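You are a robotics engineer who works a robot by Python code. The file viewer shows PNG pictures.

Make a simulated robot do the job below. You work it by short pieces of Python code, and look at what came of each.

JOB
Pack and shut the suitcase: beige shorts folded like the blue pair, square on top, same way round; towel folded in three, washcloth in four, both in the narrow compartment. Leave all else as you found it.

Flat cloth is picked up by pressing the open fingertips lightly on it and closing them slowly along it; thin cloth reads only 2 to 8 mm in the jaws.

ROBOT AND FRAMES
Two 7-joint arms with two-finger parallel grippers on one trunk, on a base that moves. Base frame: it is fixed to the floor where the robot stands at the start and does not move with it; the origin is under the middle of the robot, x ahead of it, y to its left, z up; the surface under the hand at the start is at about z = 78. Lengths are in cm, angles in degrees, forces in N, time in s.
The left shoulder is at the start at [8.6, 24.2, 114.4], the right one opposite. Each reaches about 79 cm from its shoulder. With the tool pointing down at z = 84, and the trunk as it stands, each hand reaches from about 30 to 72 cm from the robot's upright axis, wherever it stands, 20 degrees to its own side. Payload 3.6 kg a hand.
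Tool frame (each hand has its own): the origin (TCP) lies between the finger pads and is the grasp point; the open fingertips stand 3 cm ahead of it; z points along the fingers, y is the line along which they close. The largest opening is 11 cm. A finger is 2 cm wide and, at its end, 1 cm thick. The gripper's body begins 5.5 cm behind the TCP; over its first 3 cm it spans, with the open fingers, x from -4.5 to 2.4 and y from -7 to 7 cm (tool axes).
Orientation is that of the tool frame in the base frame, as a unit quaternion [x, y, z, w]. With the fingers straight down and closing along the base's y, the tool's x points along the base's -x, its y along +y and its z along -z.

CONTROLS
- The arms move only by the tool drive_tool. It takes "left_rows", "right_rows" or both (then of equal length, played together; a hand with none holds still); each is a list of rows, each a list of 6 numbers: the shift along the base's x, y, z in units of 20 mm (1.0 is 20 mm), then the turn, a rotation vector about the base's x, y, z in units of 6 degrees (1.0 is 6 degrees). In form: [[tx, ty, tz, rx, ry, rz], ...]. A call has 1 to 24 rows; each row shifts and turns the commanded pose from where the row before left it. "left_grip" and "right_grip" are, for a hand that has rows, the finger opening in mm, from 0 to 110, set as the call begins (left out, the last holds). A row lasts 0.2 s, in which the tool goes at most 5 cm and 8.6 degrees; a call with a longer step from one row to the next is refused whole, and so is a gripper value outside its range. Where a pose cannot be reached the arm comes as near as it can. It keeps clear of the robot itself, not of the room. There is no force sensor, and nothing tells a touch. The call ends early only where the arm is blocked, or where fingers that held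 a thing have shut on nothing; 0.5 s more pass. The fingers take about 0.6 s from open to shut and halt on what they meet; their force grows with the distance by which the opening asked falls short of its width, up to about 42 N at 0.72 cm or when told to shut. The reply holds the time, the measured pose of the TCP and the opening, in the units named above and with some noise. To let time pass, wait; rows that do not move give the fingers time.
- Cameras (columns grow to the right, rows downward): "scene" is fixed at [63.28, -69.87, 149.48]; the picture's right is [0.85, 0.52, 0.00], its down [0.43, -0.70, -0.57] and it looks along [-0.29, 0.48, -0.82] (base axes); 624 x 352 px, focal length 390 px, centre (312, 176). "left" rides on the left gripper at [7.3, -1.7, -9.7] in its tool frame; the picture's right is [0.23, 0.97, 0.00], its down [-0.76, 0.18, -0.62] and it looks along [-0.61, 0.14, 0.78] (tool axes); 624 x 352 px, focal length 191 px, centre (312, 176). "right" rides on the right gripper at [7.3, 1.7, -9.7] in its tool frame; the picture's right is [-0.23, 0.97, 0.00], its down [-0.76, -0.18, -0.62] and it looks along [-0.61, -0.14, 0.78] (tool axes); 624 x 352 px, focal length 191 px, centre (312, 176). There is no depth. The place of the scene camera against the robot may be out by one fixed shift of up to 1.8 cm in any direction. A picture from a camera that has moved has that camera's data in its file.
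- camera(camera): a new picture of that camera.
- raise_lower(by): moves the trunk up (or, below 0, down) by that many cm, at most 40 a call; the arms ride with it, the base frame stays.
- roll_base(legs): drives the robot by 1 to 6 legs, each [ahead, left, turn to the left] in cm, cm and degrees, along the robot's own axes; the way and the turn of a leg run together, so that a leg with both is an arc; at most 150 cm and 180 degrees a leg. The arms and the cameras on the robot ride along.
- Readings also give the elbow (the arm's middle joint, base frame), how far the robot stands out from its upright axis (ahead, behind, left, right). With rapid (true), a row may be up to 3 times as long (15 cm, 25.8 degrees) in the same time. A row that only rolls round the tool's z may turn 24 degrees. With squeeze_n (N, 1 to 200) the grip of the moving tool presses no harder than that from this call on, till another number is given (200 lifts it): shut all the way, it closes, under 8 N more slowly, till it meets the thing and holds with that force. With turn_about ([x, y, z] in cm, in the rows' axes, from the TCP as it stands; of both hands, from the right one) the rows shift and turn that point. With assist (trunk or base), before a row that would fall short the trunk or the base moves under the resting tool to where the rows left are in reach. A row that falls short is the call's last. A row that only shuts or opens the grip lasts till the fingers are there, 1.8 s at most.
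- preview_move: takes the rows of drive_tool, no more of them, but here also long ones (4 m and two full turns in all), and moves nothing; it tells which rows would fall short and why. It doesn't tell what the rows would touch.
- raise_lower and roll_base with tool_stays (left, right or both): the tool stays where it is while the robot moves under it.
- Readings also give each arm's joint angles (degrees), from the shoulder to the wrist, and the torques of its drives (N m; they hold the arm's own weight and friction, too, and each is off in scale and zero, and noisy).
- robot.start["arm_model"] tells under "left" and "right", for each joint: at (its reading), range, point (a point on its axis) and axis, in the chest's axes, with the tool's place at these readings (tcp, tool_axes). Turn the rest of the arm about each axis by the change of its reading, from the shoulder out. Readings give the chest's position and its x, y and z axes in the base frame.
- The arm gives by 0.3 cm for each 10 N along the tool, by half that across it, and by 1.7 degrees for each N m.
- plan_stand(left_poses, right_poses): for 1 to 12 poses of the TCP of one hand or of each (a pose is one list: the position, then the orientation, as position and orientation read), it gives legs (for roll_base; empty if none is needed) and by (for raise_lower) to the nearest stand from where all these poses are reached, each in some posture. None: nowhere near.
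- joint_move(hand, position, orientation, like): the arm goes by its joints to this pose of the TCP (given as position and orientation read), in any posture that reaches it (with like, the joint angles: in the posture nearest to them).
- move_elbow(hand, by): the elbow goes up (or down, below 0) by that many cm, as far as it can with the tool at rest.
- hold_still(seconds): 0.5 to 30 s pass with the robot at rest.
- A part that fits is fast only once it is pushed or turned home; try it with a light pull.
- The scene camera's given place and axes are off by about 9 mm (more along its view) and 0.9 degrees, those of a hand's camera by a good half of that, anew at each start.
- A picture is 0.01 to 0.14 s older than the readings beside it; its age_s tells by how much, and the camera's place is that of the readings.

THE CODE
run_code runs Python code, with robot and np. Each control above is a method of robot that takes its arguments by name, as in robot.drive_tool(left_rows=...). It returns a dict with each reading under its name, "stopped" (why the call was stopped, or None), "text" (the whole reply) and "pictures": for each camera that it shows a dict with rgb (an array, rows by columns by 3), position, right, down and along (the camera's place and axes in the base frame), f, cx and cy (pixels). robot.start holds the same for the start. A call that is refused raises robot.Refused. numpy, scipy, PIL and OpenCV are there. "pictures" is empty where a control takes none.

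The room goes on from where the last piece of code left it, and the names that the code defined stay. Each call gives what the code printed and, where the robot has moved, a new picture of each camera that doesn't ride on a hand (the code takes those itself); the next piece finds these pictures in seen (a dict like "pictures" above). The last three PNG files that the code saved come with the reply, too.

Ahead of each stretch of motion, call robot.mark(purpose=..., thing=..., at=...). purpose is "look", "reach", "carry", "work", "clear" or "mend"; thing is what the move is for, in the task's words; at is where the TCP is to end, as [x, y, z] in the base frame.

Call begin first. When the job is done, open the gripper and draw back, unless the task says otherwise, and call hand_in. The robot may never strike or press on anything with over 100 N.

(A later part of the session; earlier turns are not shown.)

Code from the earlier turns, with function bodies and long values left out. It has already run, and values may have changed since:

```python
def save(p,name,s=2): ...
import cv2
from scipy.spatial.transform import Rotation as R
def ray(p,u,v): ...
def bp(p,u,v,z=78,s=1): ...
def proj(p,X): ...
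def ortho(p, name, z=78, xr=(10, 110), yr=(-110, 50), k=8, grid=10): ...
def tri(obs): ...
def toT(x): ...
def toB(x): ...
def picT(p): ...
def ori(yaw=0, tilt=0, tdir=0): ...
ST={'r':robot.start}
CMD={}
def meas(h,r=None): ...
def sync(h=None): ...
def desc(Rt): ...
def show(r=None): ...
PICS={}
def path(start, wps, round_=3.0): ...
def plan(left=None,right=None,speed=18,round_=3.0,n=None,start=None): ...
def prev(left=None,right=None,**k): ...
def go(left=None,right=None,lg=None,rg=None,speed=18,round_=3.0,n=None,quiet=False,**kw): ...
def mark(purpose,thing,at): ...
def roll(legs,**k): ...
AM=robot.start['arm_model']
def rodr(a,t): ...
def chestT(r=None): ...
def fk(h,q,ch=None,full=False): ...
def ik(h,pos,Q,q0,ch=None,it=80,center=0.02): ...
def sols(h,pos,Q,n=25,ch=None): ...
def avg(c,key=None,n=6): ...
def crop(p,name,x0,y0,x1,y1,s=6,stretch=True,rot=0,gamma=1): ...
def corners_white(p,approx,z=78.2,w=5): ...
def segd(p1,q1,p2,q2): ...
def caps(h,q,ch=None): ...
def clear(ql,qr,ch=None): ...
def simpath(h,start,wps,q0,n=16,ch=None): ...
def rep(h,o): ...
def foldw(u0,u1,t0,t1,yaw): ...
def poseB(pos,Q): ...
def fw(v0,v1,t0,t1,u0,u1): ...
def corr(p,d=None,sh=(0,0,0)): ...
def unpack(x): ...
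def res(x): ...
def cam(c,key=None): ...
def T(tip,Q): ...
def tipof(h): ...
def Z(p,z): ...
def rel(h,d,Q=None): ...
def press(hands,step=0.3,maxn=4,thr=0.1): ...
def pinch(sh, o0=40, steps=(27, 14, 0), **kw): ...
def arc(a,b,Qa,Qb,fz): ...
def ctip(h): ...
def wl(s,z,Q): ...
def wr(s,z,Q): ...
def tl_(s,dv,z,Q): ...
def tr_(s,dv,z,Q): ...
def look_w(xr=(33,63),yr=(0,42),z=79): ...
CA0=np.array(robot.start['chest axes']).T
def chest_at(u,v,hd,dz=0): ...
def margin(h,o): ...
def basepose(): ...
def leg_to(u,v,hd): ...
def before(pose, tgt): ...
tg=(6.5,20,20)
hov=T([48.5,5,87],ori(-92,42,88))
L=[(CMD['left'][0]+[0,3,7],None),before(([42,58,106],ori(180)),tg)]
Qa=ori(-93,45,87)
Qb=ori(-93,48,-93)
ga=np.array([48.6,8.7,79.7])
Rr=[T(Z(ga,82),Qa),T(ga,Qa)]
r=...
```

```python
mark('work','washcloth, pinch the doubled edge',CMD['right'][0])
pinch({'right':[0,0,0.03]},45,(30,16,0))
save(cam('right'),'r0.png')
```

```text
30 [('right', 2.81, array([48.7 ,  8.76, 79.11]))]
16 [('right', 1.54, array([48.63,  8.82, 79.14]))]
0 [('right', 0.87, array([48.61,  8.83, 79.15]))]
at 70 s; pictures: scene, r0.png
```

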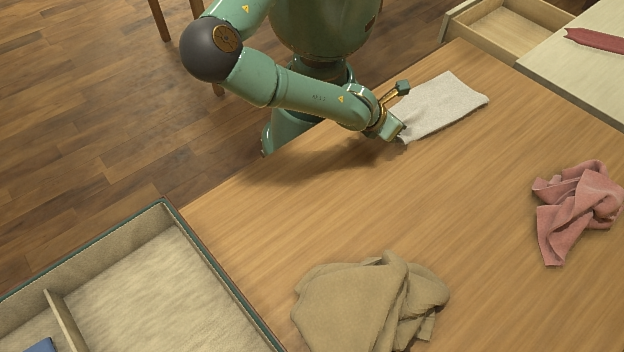

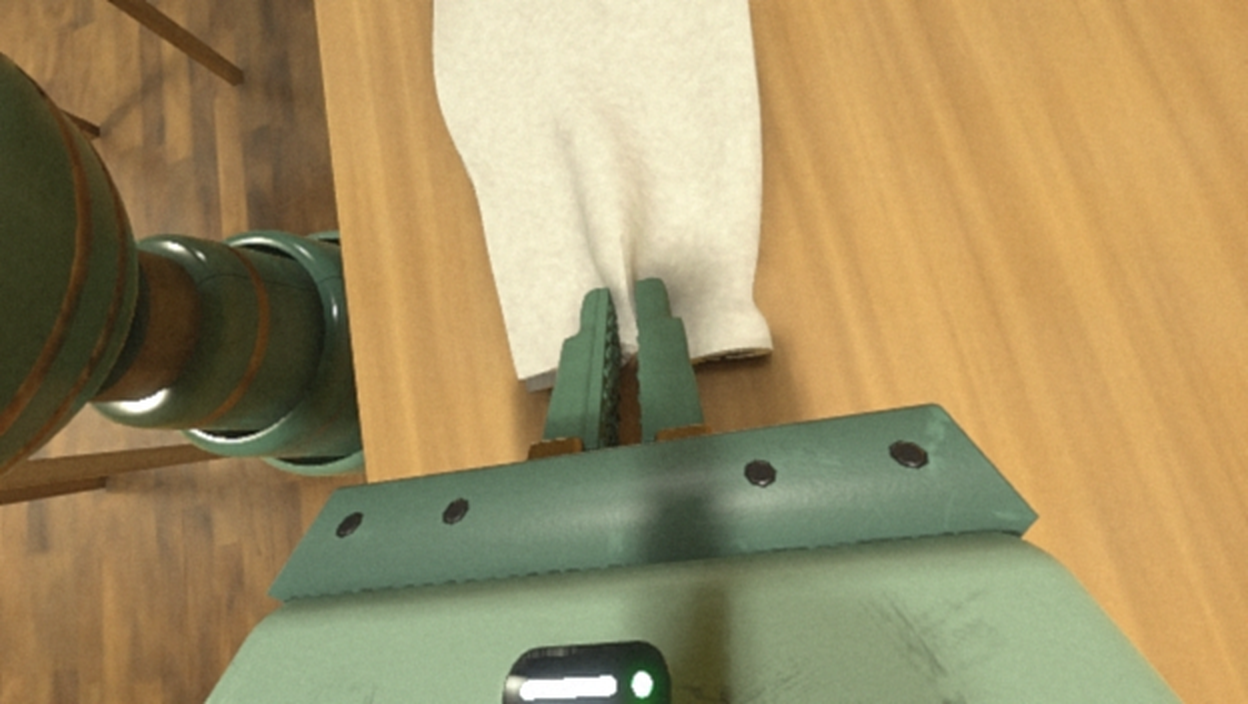

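```python
def Qr(t): return ori(-93,t,87)
Rr=[T([48.7,10.6,84.3],Qr(18)),T([48.9,15,87.8],Qr(-12)),T([49.1,20.5,89],Qr(-36)),T([49.3,26,86],Qr(-48))]
r=prev(right=Rr+[T([49.4,30.5,81.2],Qr(-48))],speed=12)
mark('work','washcloth, second fold',T([49.4,30.5,81.2],Qr(-48))[0])
if 'every row' in r['text']:
    go(right=Rr,speed=14)
    save(cam('right'),'r0.png'); save(cam('left','h_left'),'l0.png'); crop(avg('scene'),'s.png',330,30,560,200,s=5)
```

```text
every row is in reach
t 74.7 stopped None base [ 6.71 19.56] 19.6 chest [ 12.77  21.96 114.63]
  left [ 42.1   57.94 105.91] yaw 180.0 tilt 0.2 dir 55 open 8.03 J [143.8, 45.6, -125.6, 109.9, -92.0, 94.6, 4.0] elb [ 16.58  70.97 129.09]
  right [49.41 28.31 88.01] yaw -93.1 tilt 48.1 dir -93 open 0.83 J [108.5, -11.8, -130.3, 70.7, -107.5, 128.3, -42.0] elb [ 48.13  18.11 116.5 ]
at 75 s; pictures: scene, r0.png, l0.png, s.png
```

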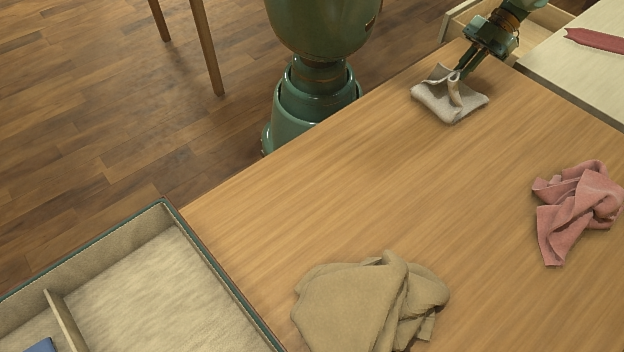

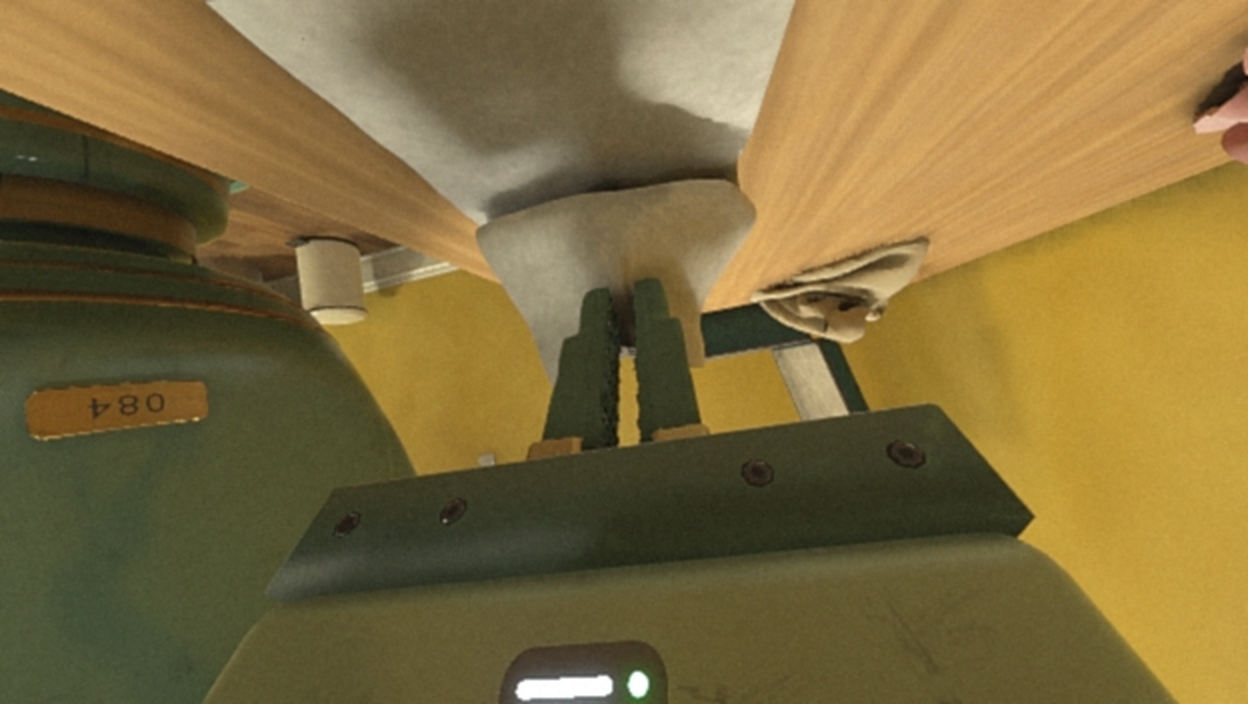

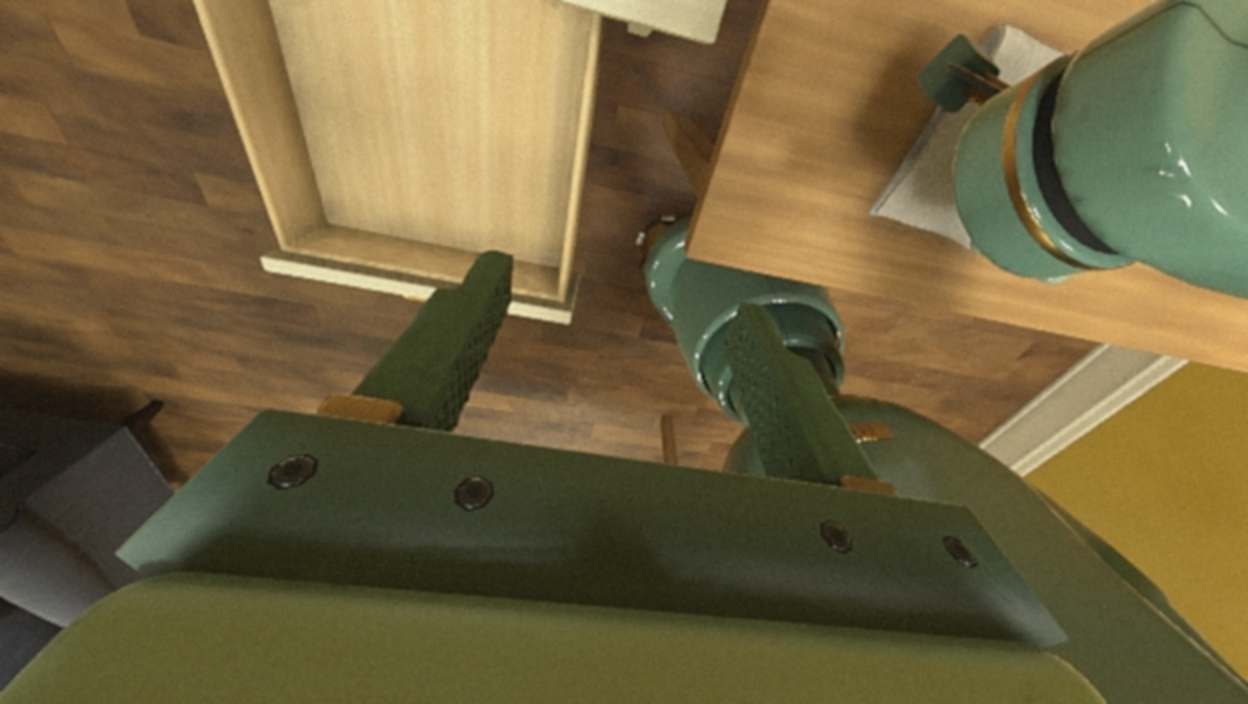

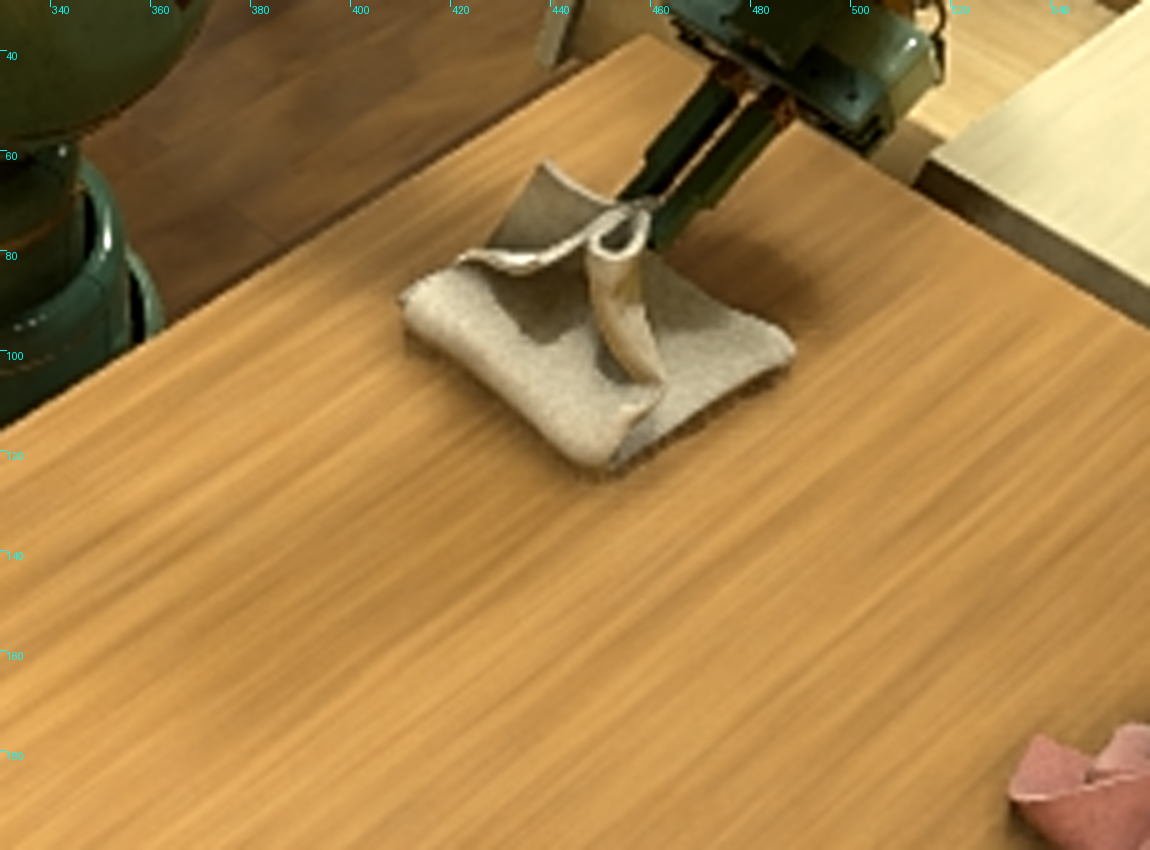

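```python
s=avg('scene','h_scene')
ortho(s,'o1.png',z=79.3,xr=(35,63),yr=(10,42),k=30,grid=5)
print(bp(s,330+403/5,30+320/5,79.3),bp(s,330+575/5,30+460/5,79.3),bp(s,330+545/5,30+162/5,78.7))
```

```text
[42.72 19.39 79.3 ] [54.38 18.77 79.3 ] [38.77 35.05 78.7 ]
at 75 s; pictures: o1.png
```

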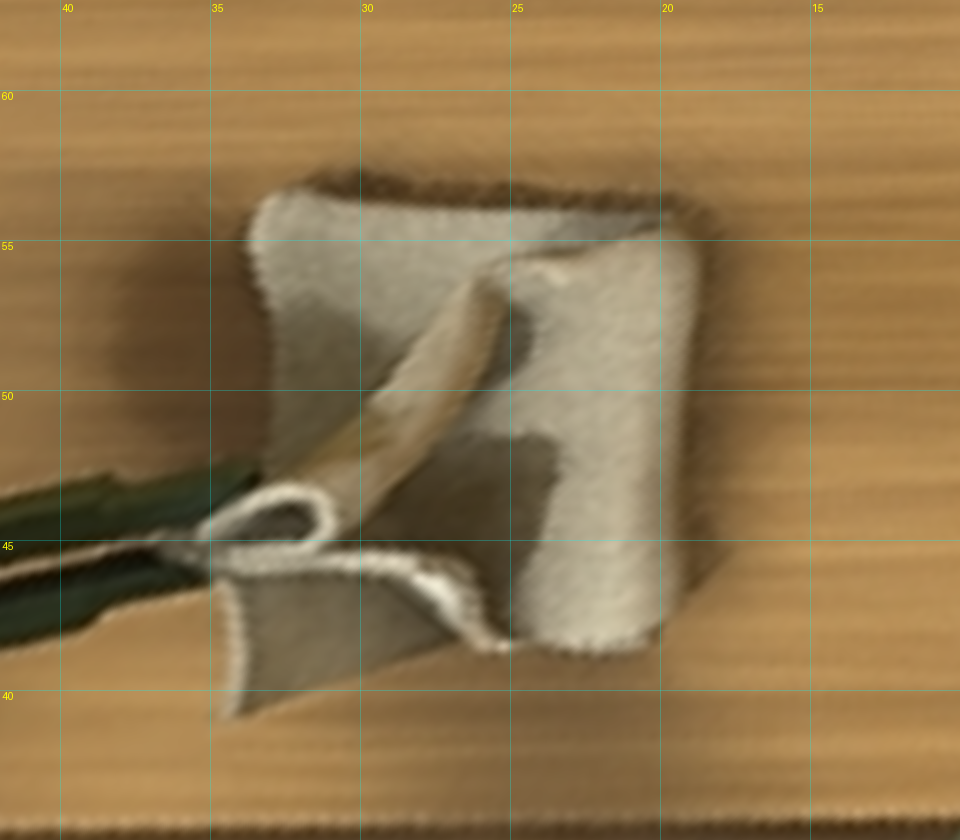

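```python
l=avg('left','h_left')
print(bp(l,872,213,78.7,2),bp(l,1000,25,79.3,2)); print(tri([(l,436,106.5),(s,330+545/5,30+162/5)]))
ortho(l,'o2.png',z=78.7,xr=(35,63),yr=(10,42),k=30,grid=5)
crop(s,'s.png',400,50,500,135,s=12)
```

```text
[42.27 34.09 78.7 ] [56.03 33.72 79.3 ]
(array([40.95, 33.93, 79.46]), [array([-1.5,  8.5]), array([4.3, 3.6])])
at 75 s; pictures: o2.png, s.png
```

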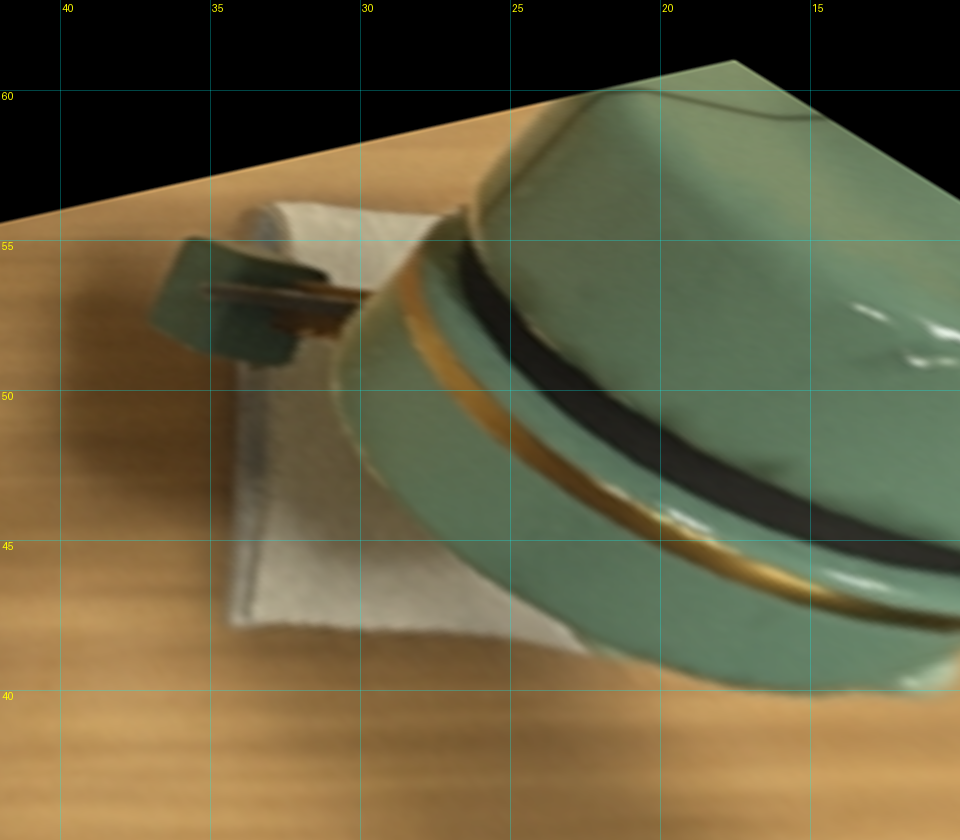

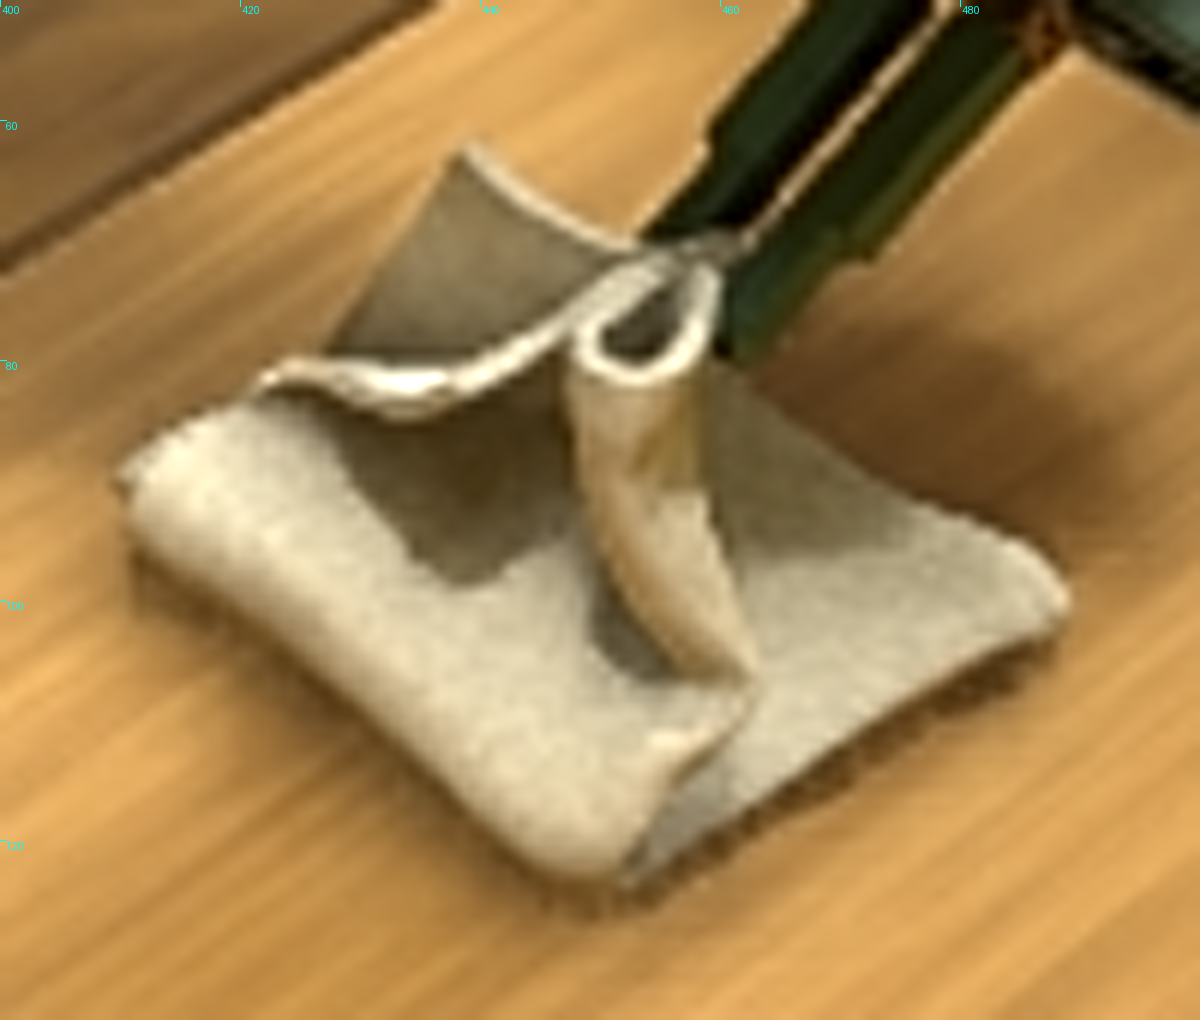

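```python
for t in(55,52,48):
    Rr=[T([49.4,28.3,83.8],Qr(-t+2)),T([49.4,29.8,81.7],Qr(-t))]
    r=prev(right=Rr,speed=8)
    if 'every row' in r['text']: break
go(right=Rr,speed=8)
s=avg('scene','h_scene'); crop(s,'s.png',400,50,500,135,s=12); ortho(s,'o1.png',z=79.3,xr=(35,63),yr=(10,42),k=30,grid=5); save(cam('right'),'r0.png')
```

```text
every row is in reach
t 76.7 stopped None base [ 6.71 19.57] 19.6 chest [ 12.72  21.94 114.71]
  left [ 42.09  57.94 105.92] yaw 180.0 tilt 0.1 dir 10 open 8.03 J [143.7, 45.7, -125.6, 109.9, -92.0, 94.5, 4.0] elb [ 16.57  70.96 129.2 ]
  right [49.55 32.32 83.4 ] yaw -92.9 tilt 54.9 dir -93 open 0.83 J [88.1, -23.6, -125.6, 36.6, -150.1, 160.9, -79.1] elb [ 42.79  22.73 106.71]
at 77 s; pictures: scene, s.png, o1.png, r0.png
```

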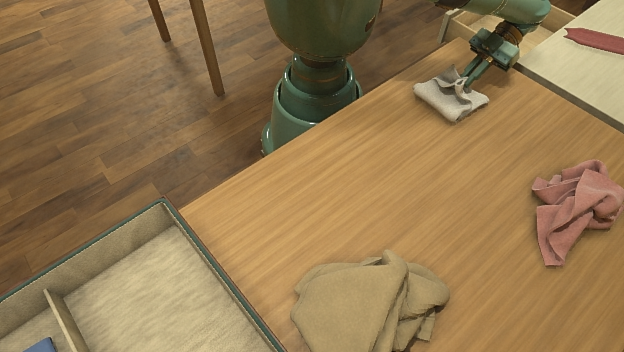

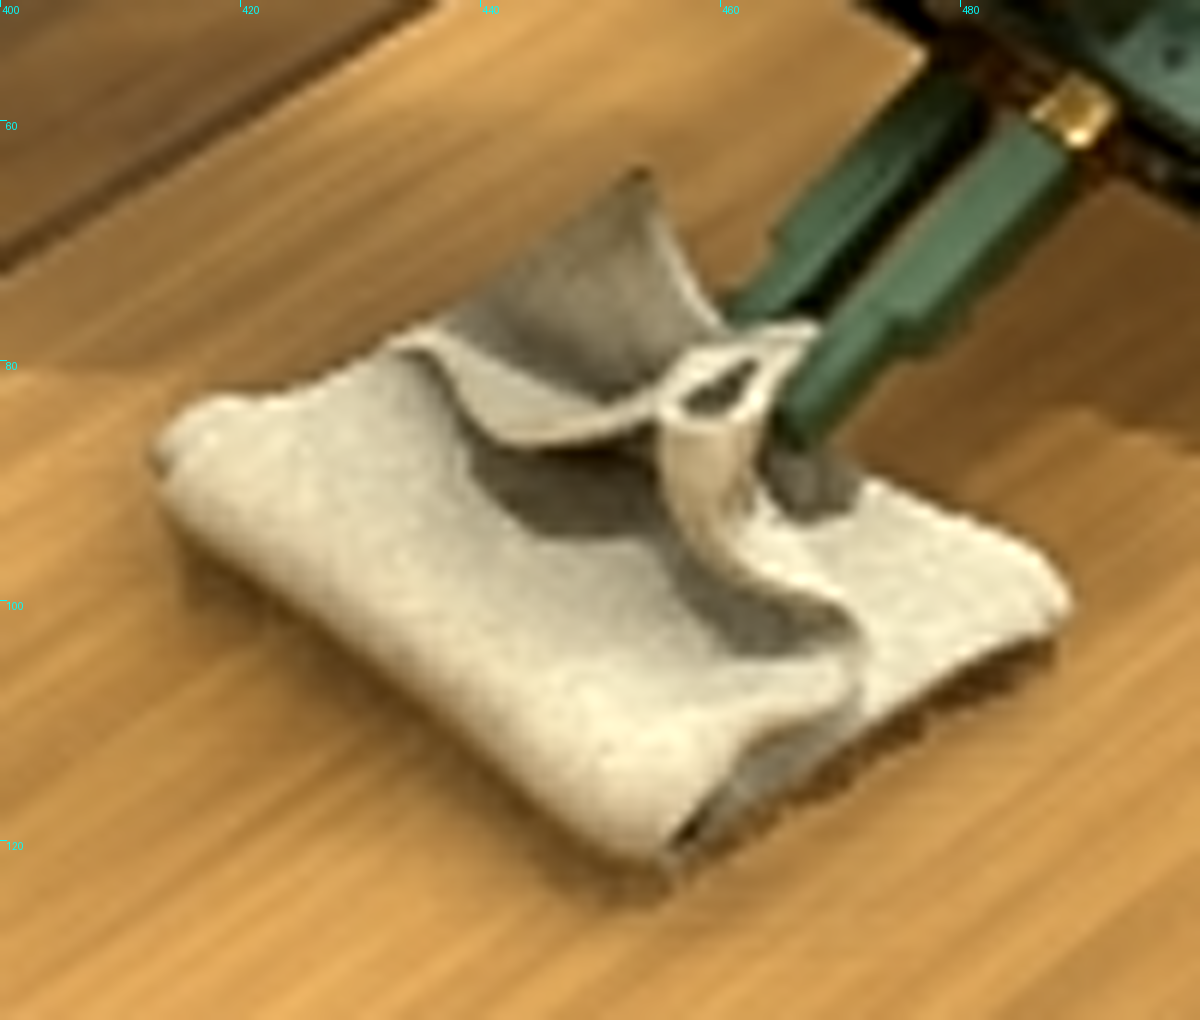

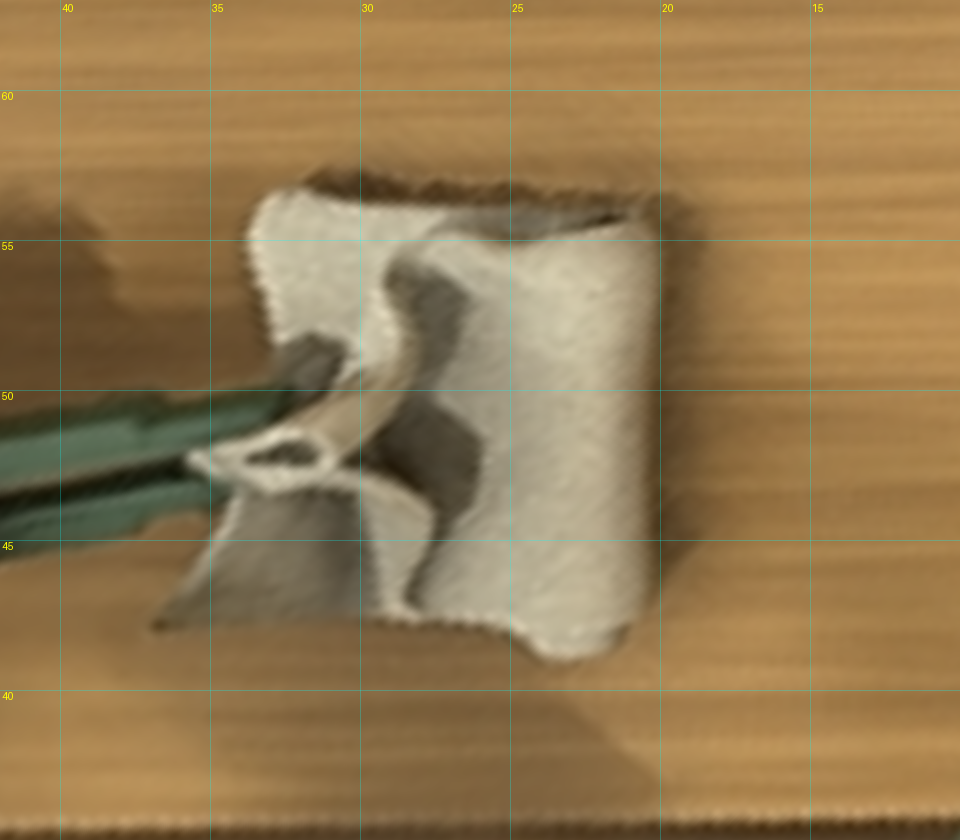

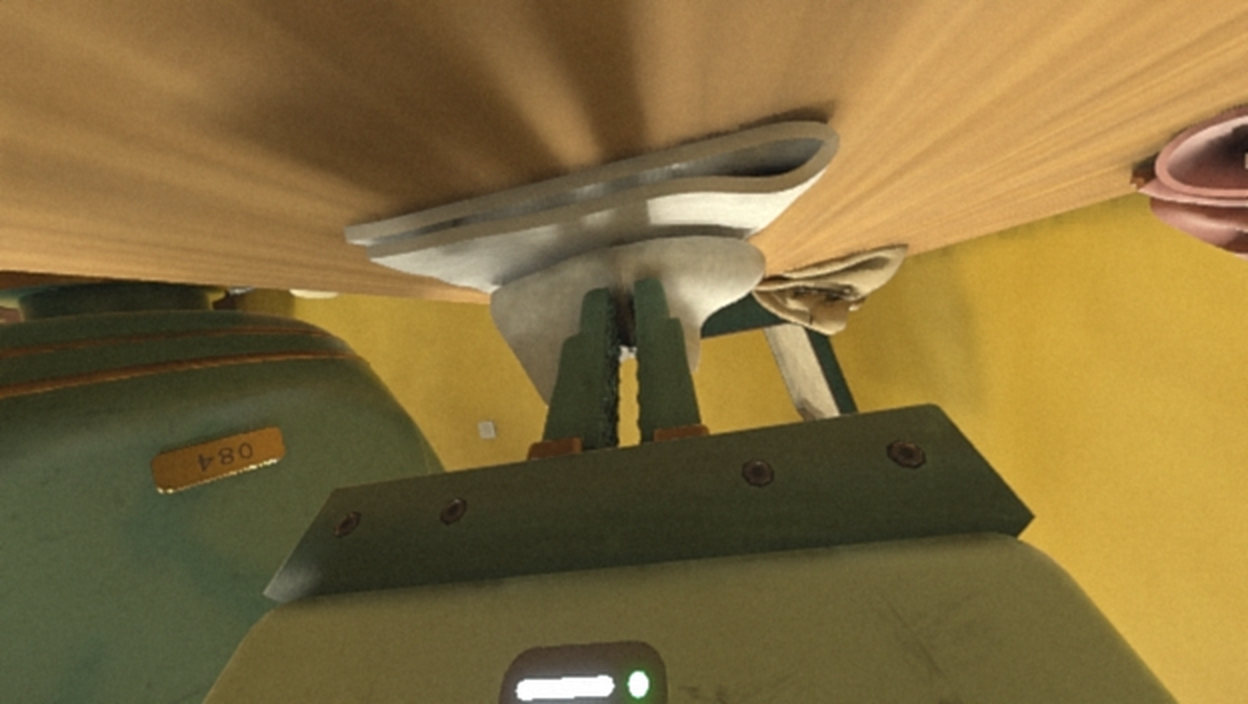

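```python
Rr=[T([49.4,31.3,82.2],Qr(-48)),T([49.2,35,85],Qr(-33)),T([48.5,37,91],Qr(-12))]
r=prev(right=Rr,speed=10)
if 'every row' in r['text']:
    mark('clear','washcloth',Rr[-1][0])
    go(right=Rr,rg=45,speed=10)
    s=avg('scene','h_scene'); crop(s,'s.png',400,50,500,135,s=12); save(cam('right'),'r0.png')
```

```text
every row is in reach
t 80.2 stopped None base [ 6.71 19.57] 19.6 chest [ 12.72  21.96 114.74]
  left [ 42.09  57.96 105.89] yaw 180.0 tilt 0.1 dir 10 open 8.03 J [143.6, 45.6, -125.6, 109.9, -92.1, 94.4, 4.0] elb [ 16.57  70.96 129.2 ]
  right [48.55 37.72 93.93] yaw -93.1 tilt 11.9 dir -93 open 4.53 J [97.0, 0.9, -88.8, 81.9, -136.5, 127.9, -31.4] elb [ 51.27  12.75 112.5 ]
at 80 s; pictures: scene, s.png, r0.png
```

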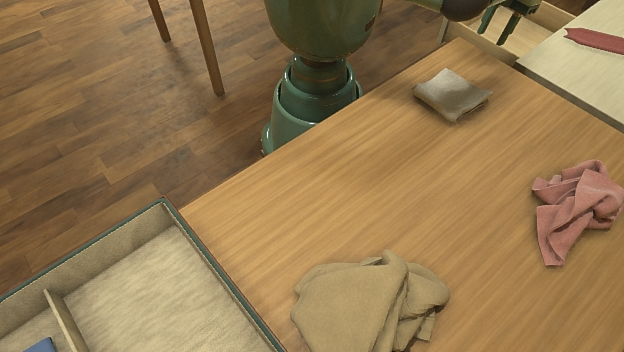

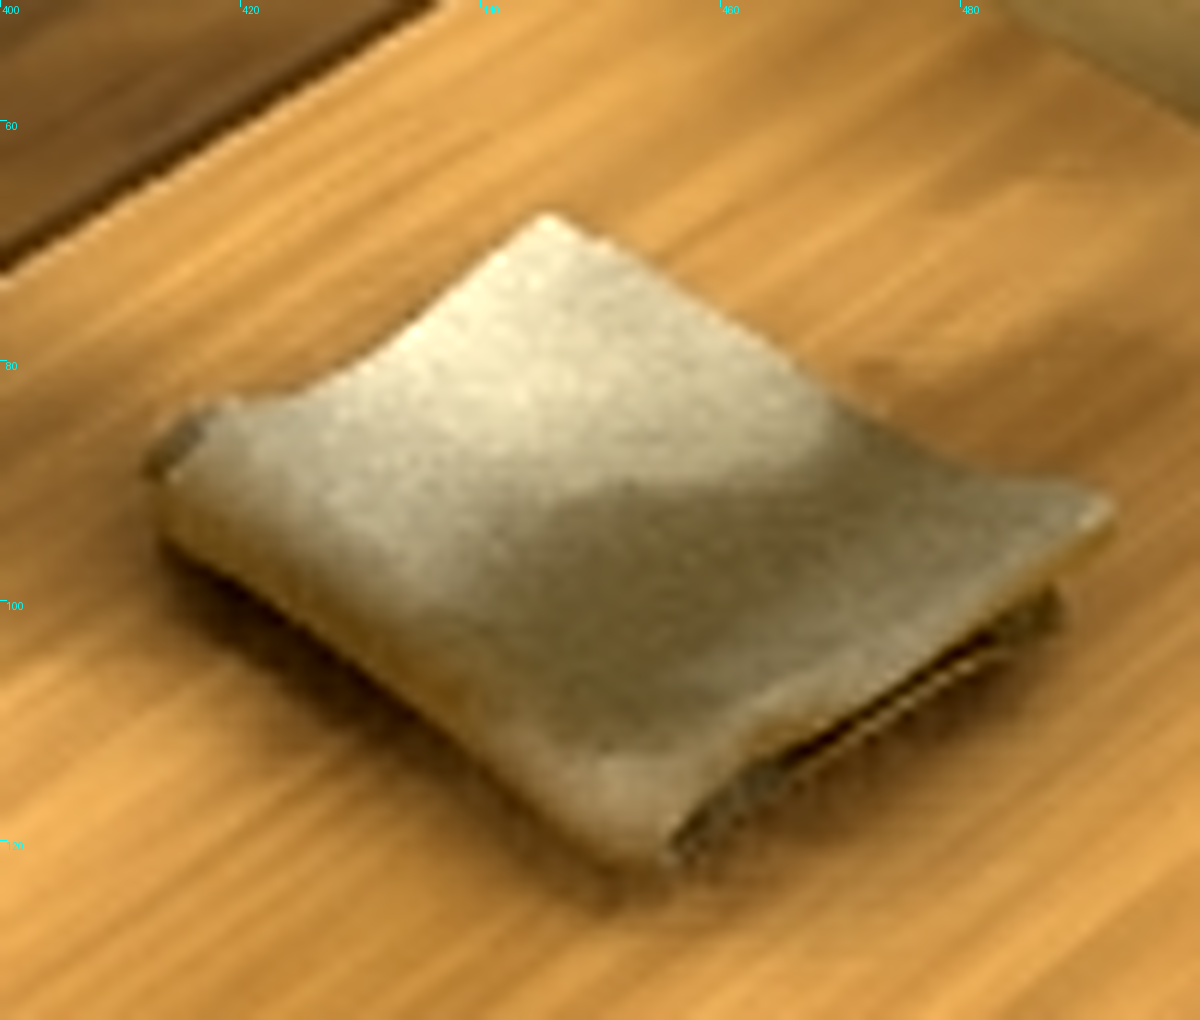

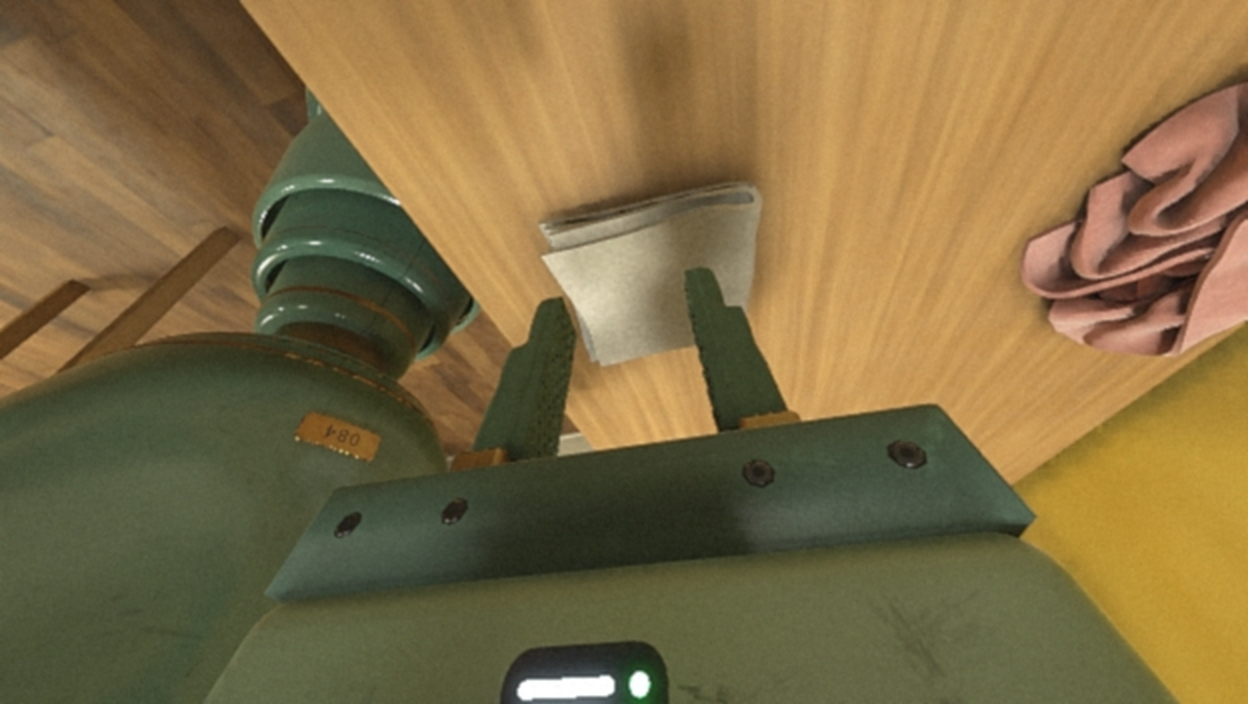

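```python
cam('right','wash_right'); avg('scene','wash_scene')
def bpv(p,u,v,val,ax=1,s=1):
    d=ray(p,u/s,v/s); o=p['position']; return o+d*(val-o[ax])/d[ax]
print('lid',bpv(PICS['b_left'],200,345,-42.3,s=2),bpv(PICS['b_left'],0,545,-42.3,s=2),bpv(PICS['c_right'],905,217,-42.3,s=2),bpv(PICS['c_right'],1248,305,-42.3,s=2),bpv(PICS['c_right'],893,222,-42.3,s=2))
tg=(15,-17,0)
hr=T([71,-29,97],ori(180,25,0)); hl=T([71,-7,97],ori(180,25,0))
Rr=[before(hr,tg)]; L=[before(hl,tg)]
print(Rr[-1][0],L[-1][0]); r=prev(left=L,right=Rr)
if 'every row' in r['text']:
    mark('reach','beige shorts',hr[0])
    go(left=L,right=Rr,lg=110,rg=110,speed=22,quiet=True)
    roll([leg_to(*tg)])
    save(avg('right','i_right'),'r.png'); save(avg('left','i_left'),'l.png')
```

```text
lid [ 75.58 -42.3   87.82] [ 79.48 -42.3  100.85] [ 76.26 -42.3   87.45] [ 80.13 -42.3  106.3 ] [ 74.95 -42.3   88.08]
[62.26 26.93 99.72] [54.76 47.61 99.72]
every row is in reach
t 86.4 stopped None base [ 14.79 -17.02] -0.4 chest [ 21.35 -17.04 114.79]
  left [69.66 -7.49 99.81] yaw 179.5 tilt 24.7 dir -1 open 10.99 J [128.2, 24.1, -119.3, 105.5, -115.7, 73.1, 61.6] elb [ 50.29  17.41 126.81]
  right [ 69.54 -29.45  99.77] yaw 179.7 tilt 25.1 dir -1 open 10.99 J [98.9, 33.2, -83.1, 107.5, -148.4, 108.1, 38.5] elb [ 50.67 -56.03 114.  ]
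at 86 s; pictures: scene, r.png, l.png
```

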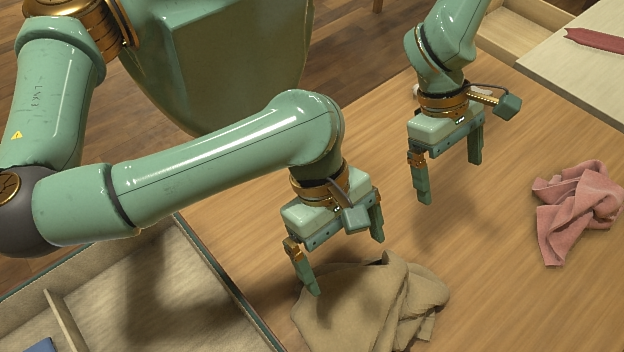

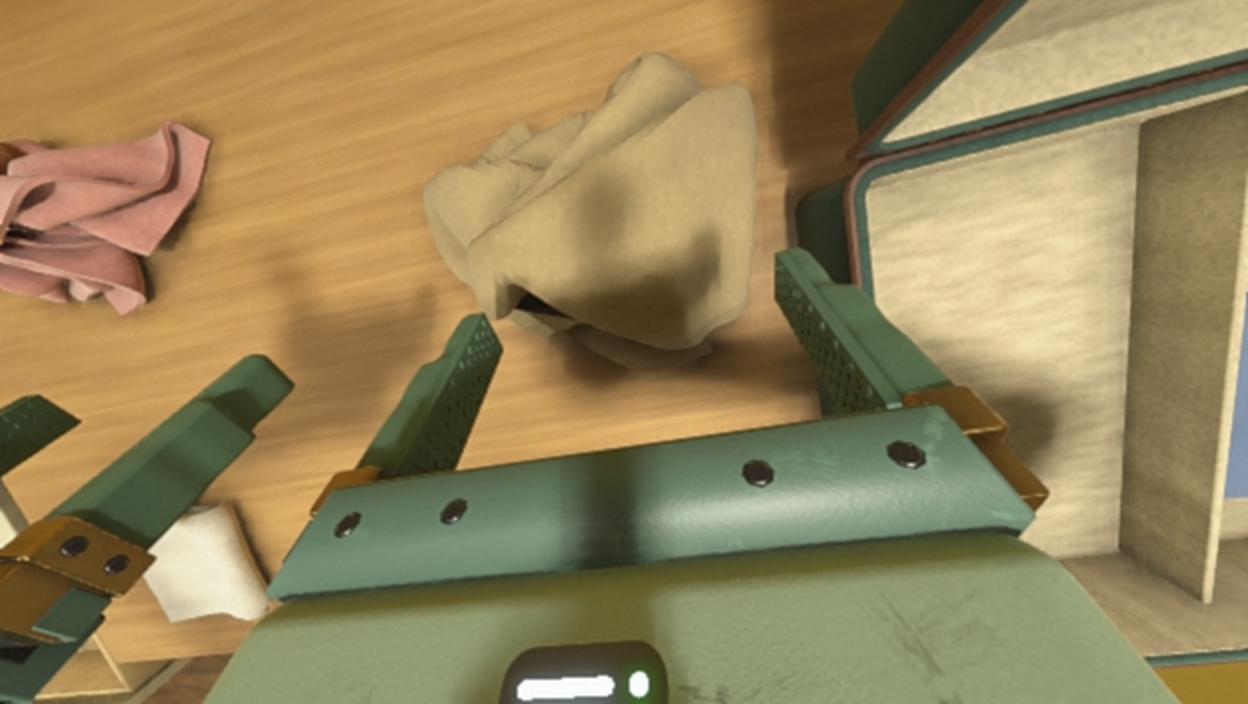

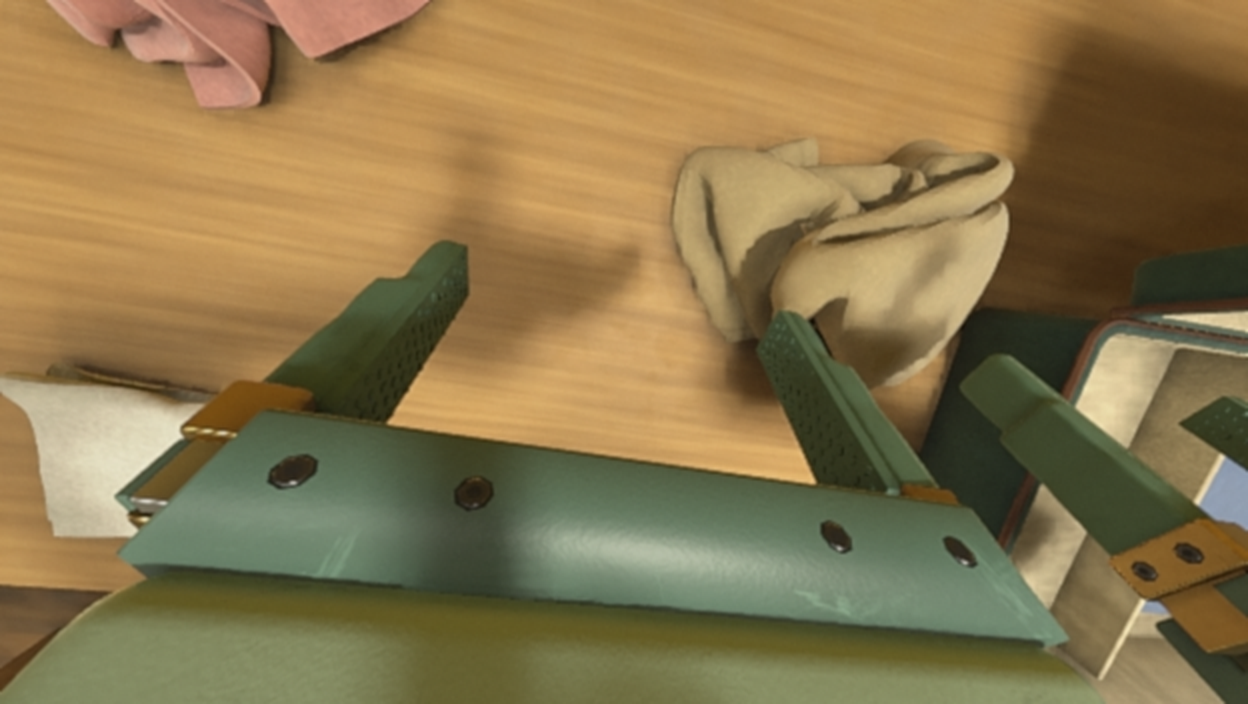

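```python
def sharp(p,a=1.2,sg=1.2):
    q=dict(p); im=p['rgb'].astype('f'); q['rgb']=np.clip(im+a*(im-cv2.GaussianBlur(im,(0,0),sg)),0,255); return q
crop(sharp(avg('right','i_right',12)),'r.png',200,15,390,195,s=6)
crop(sharp(avg('left','i_left',12)),'l.png',325,55,520,205,s=7)
crop(sharp(PICS['c_left']),'c.png',0,50,140,185,s=7)
```

```text
at 86 s; pictures: r.png, l.png, c.png
```

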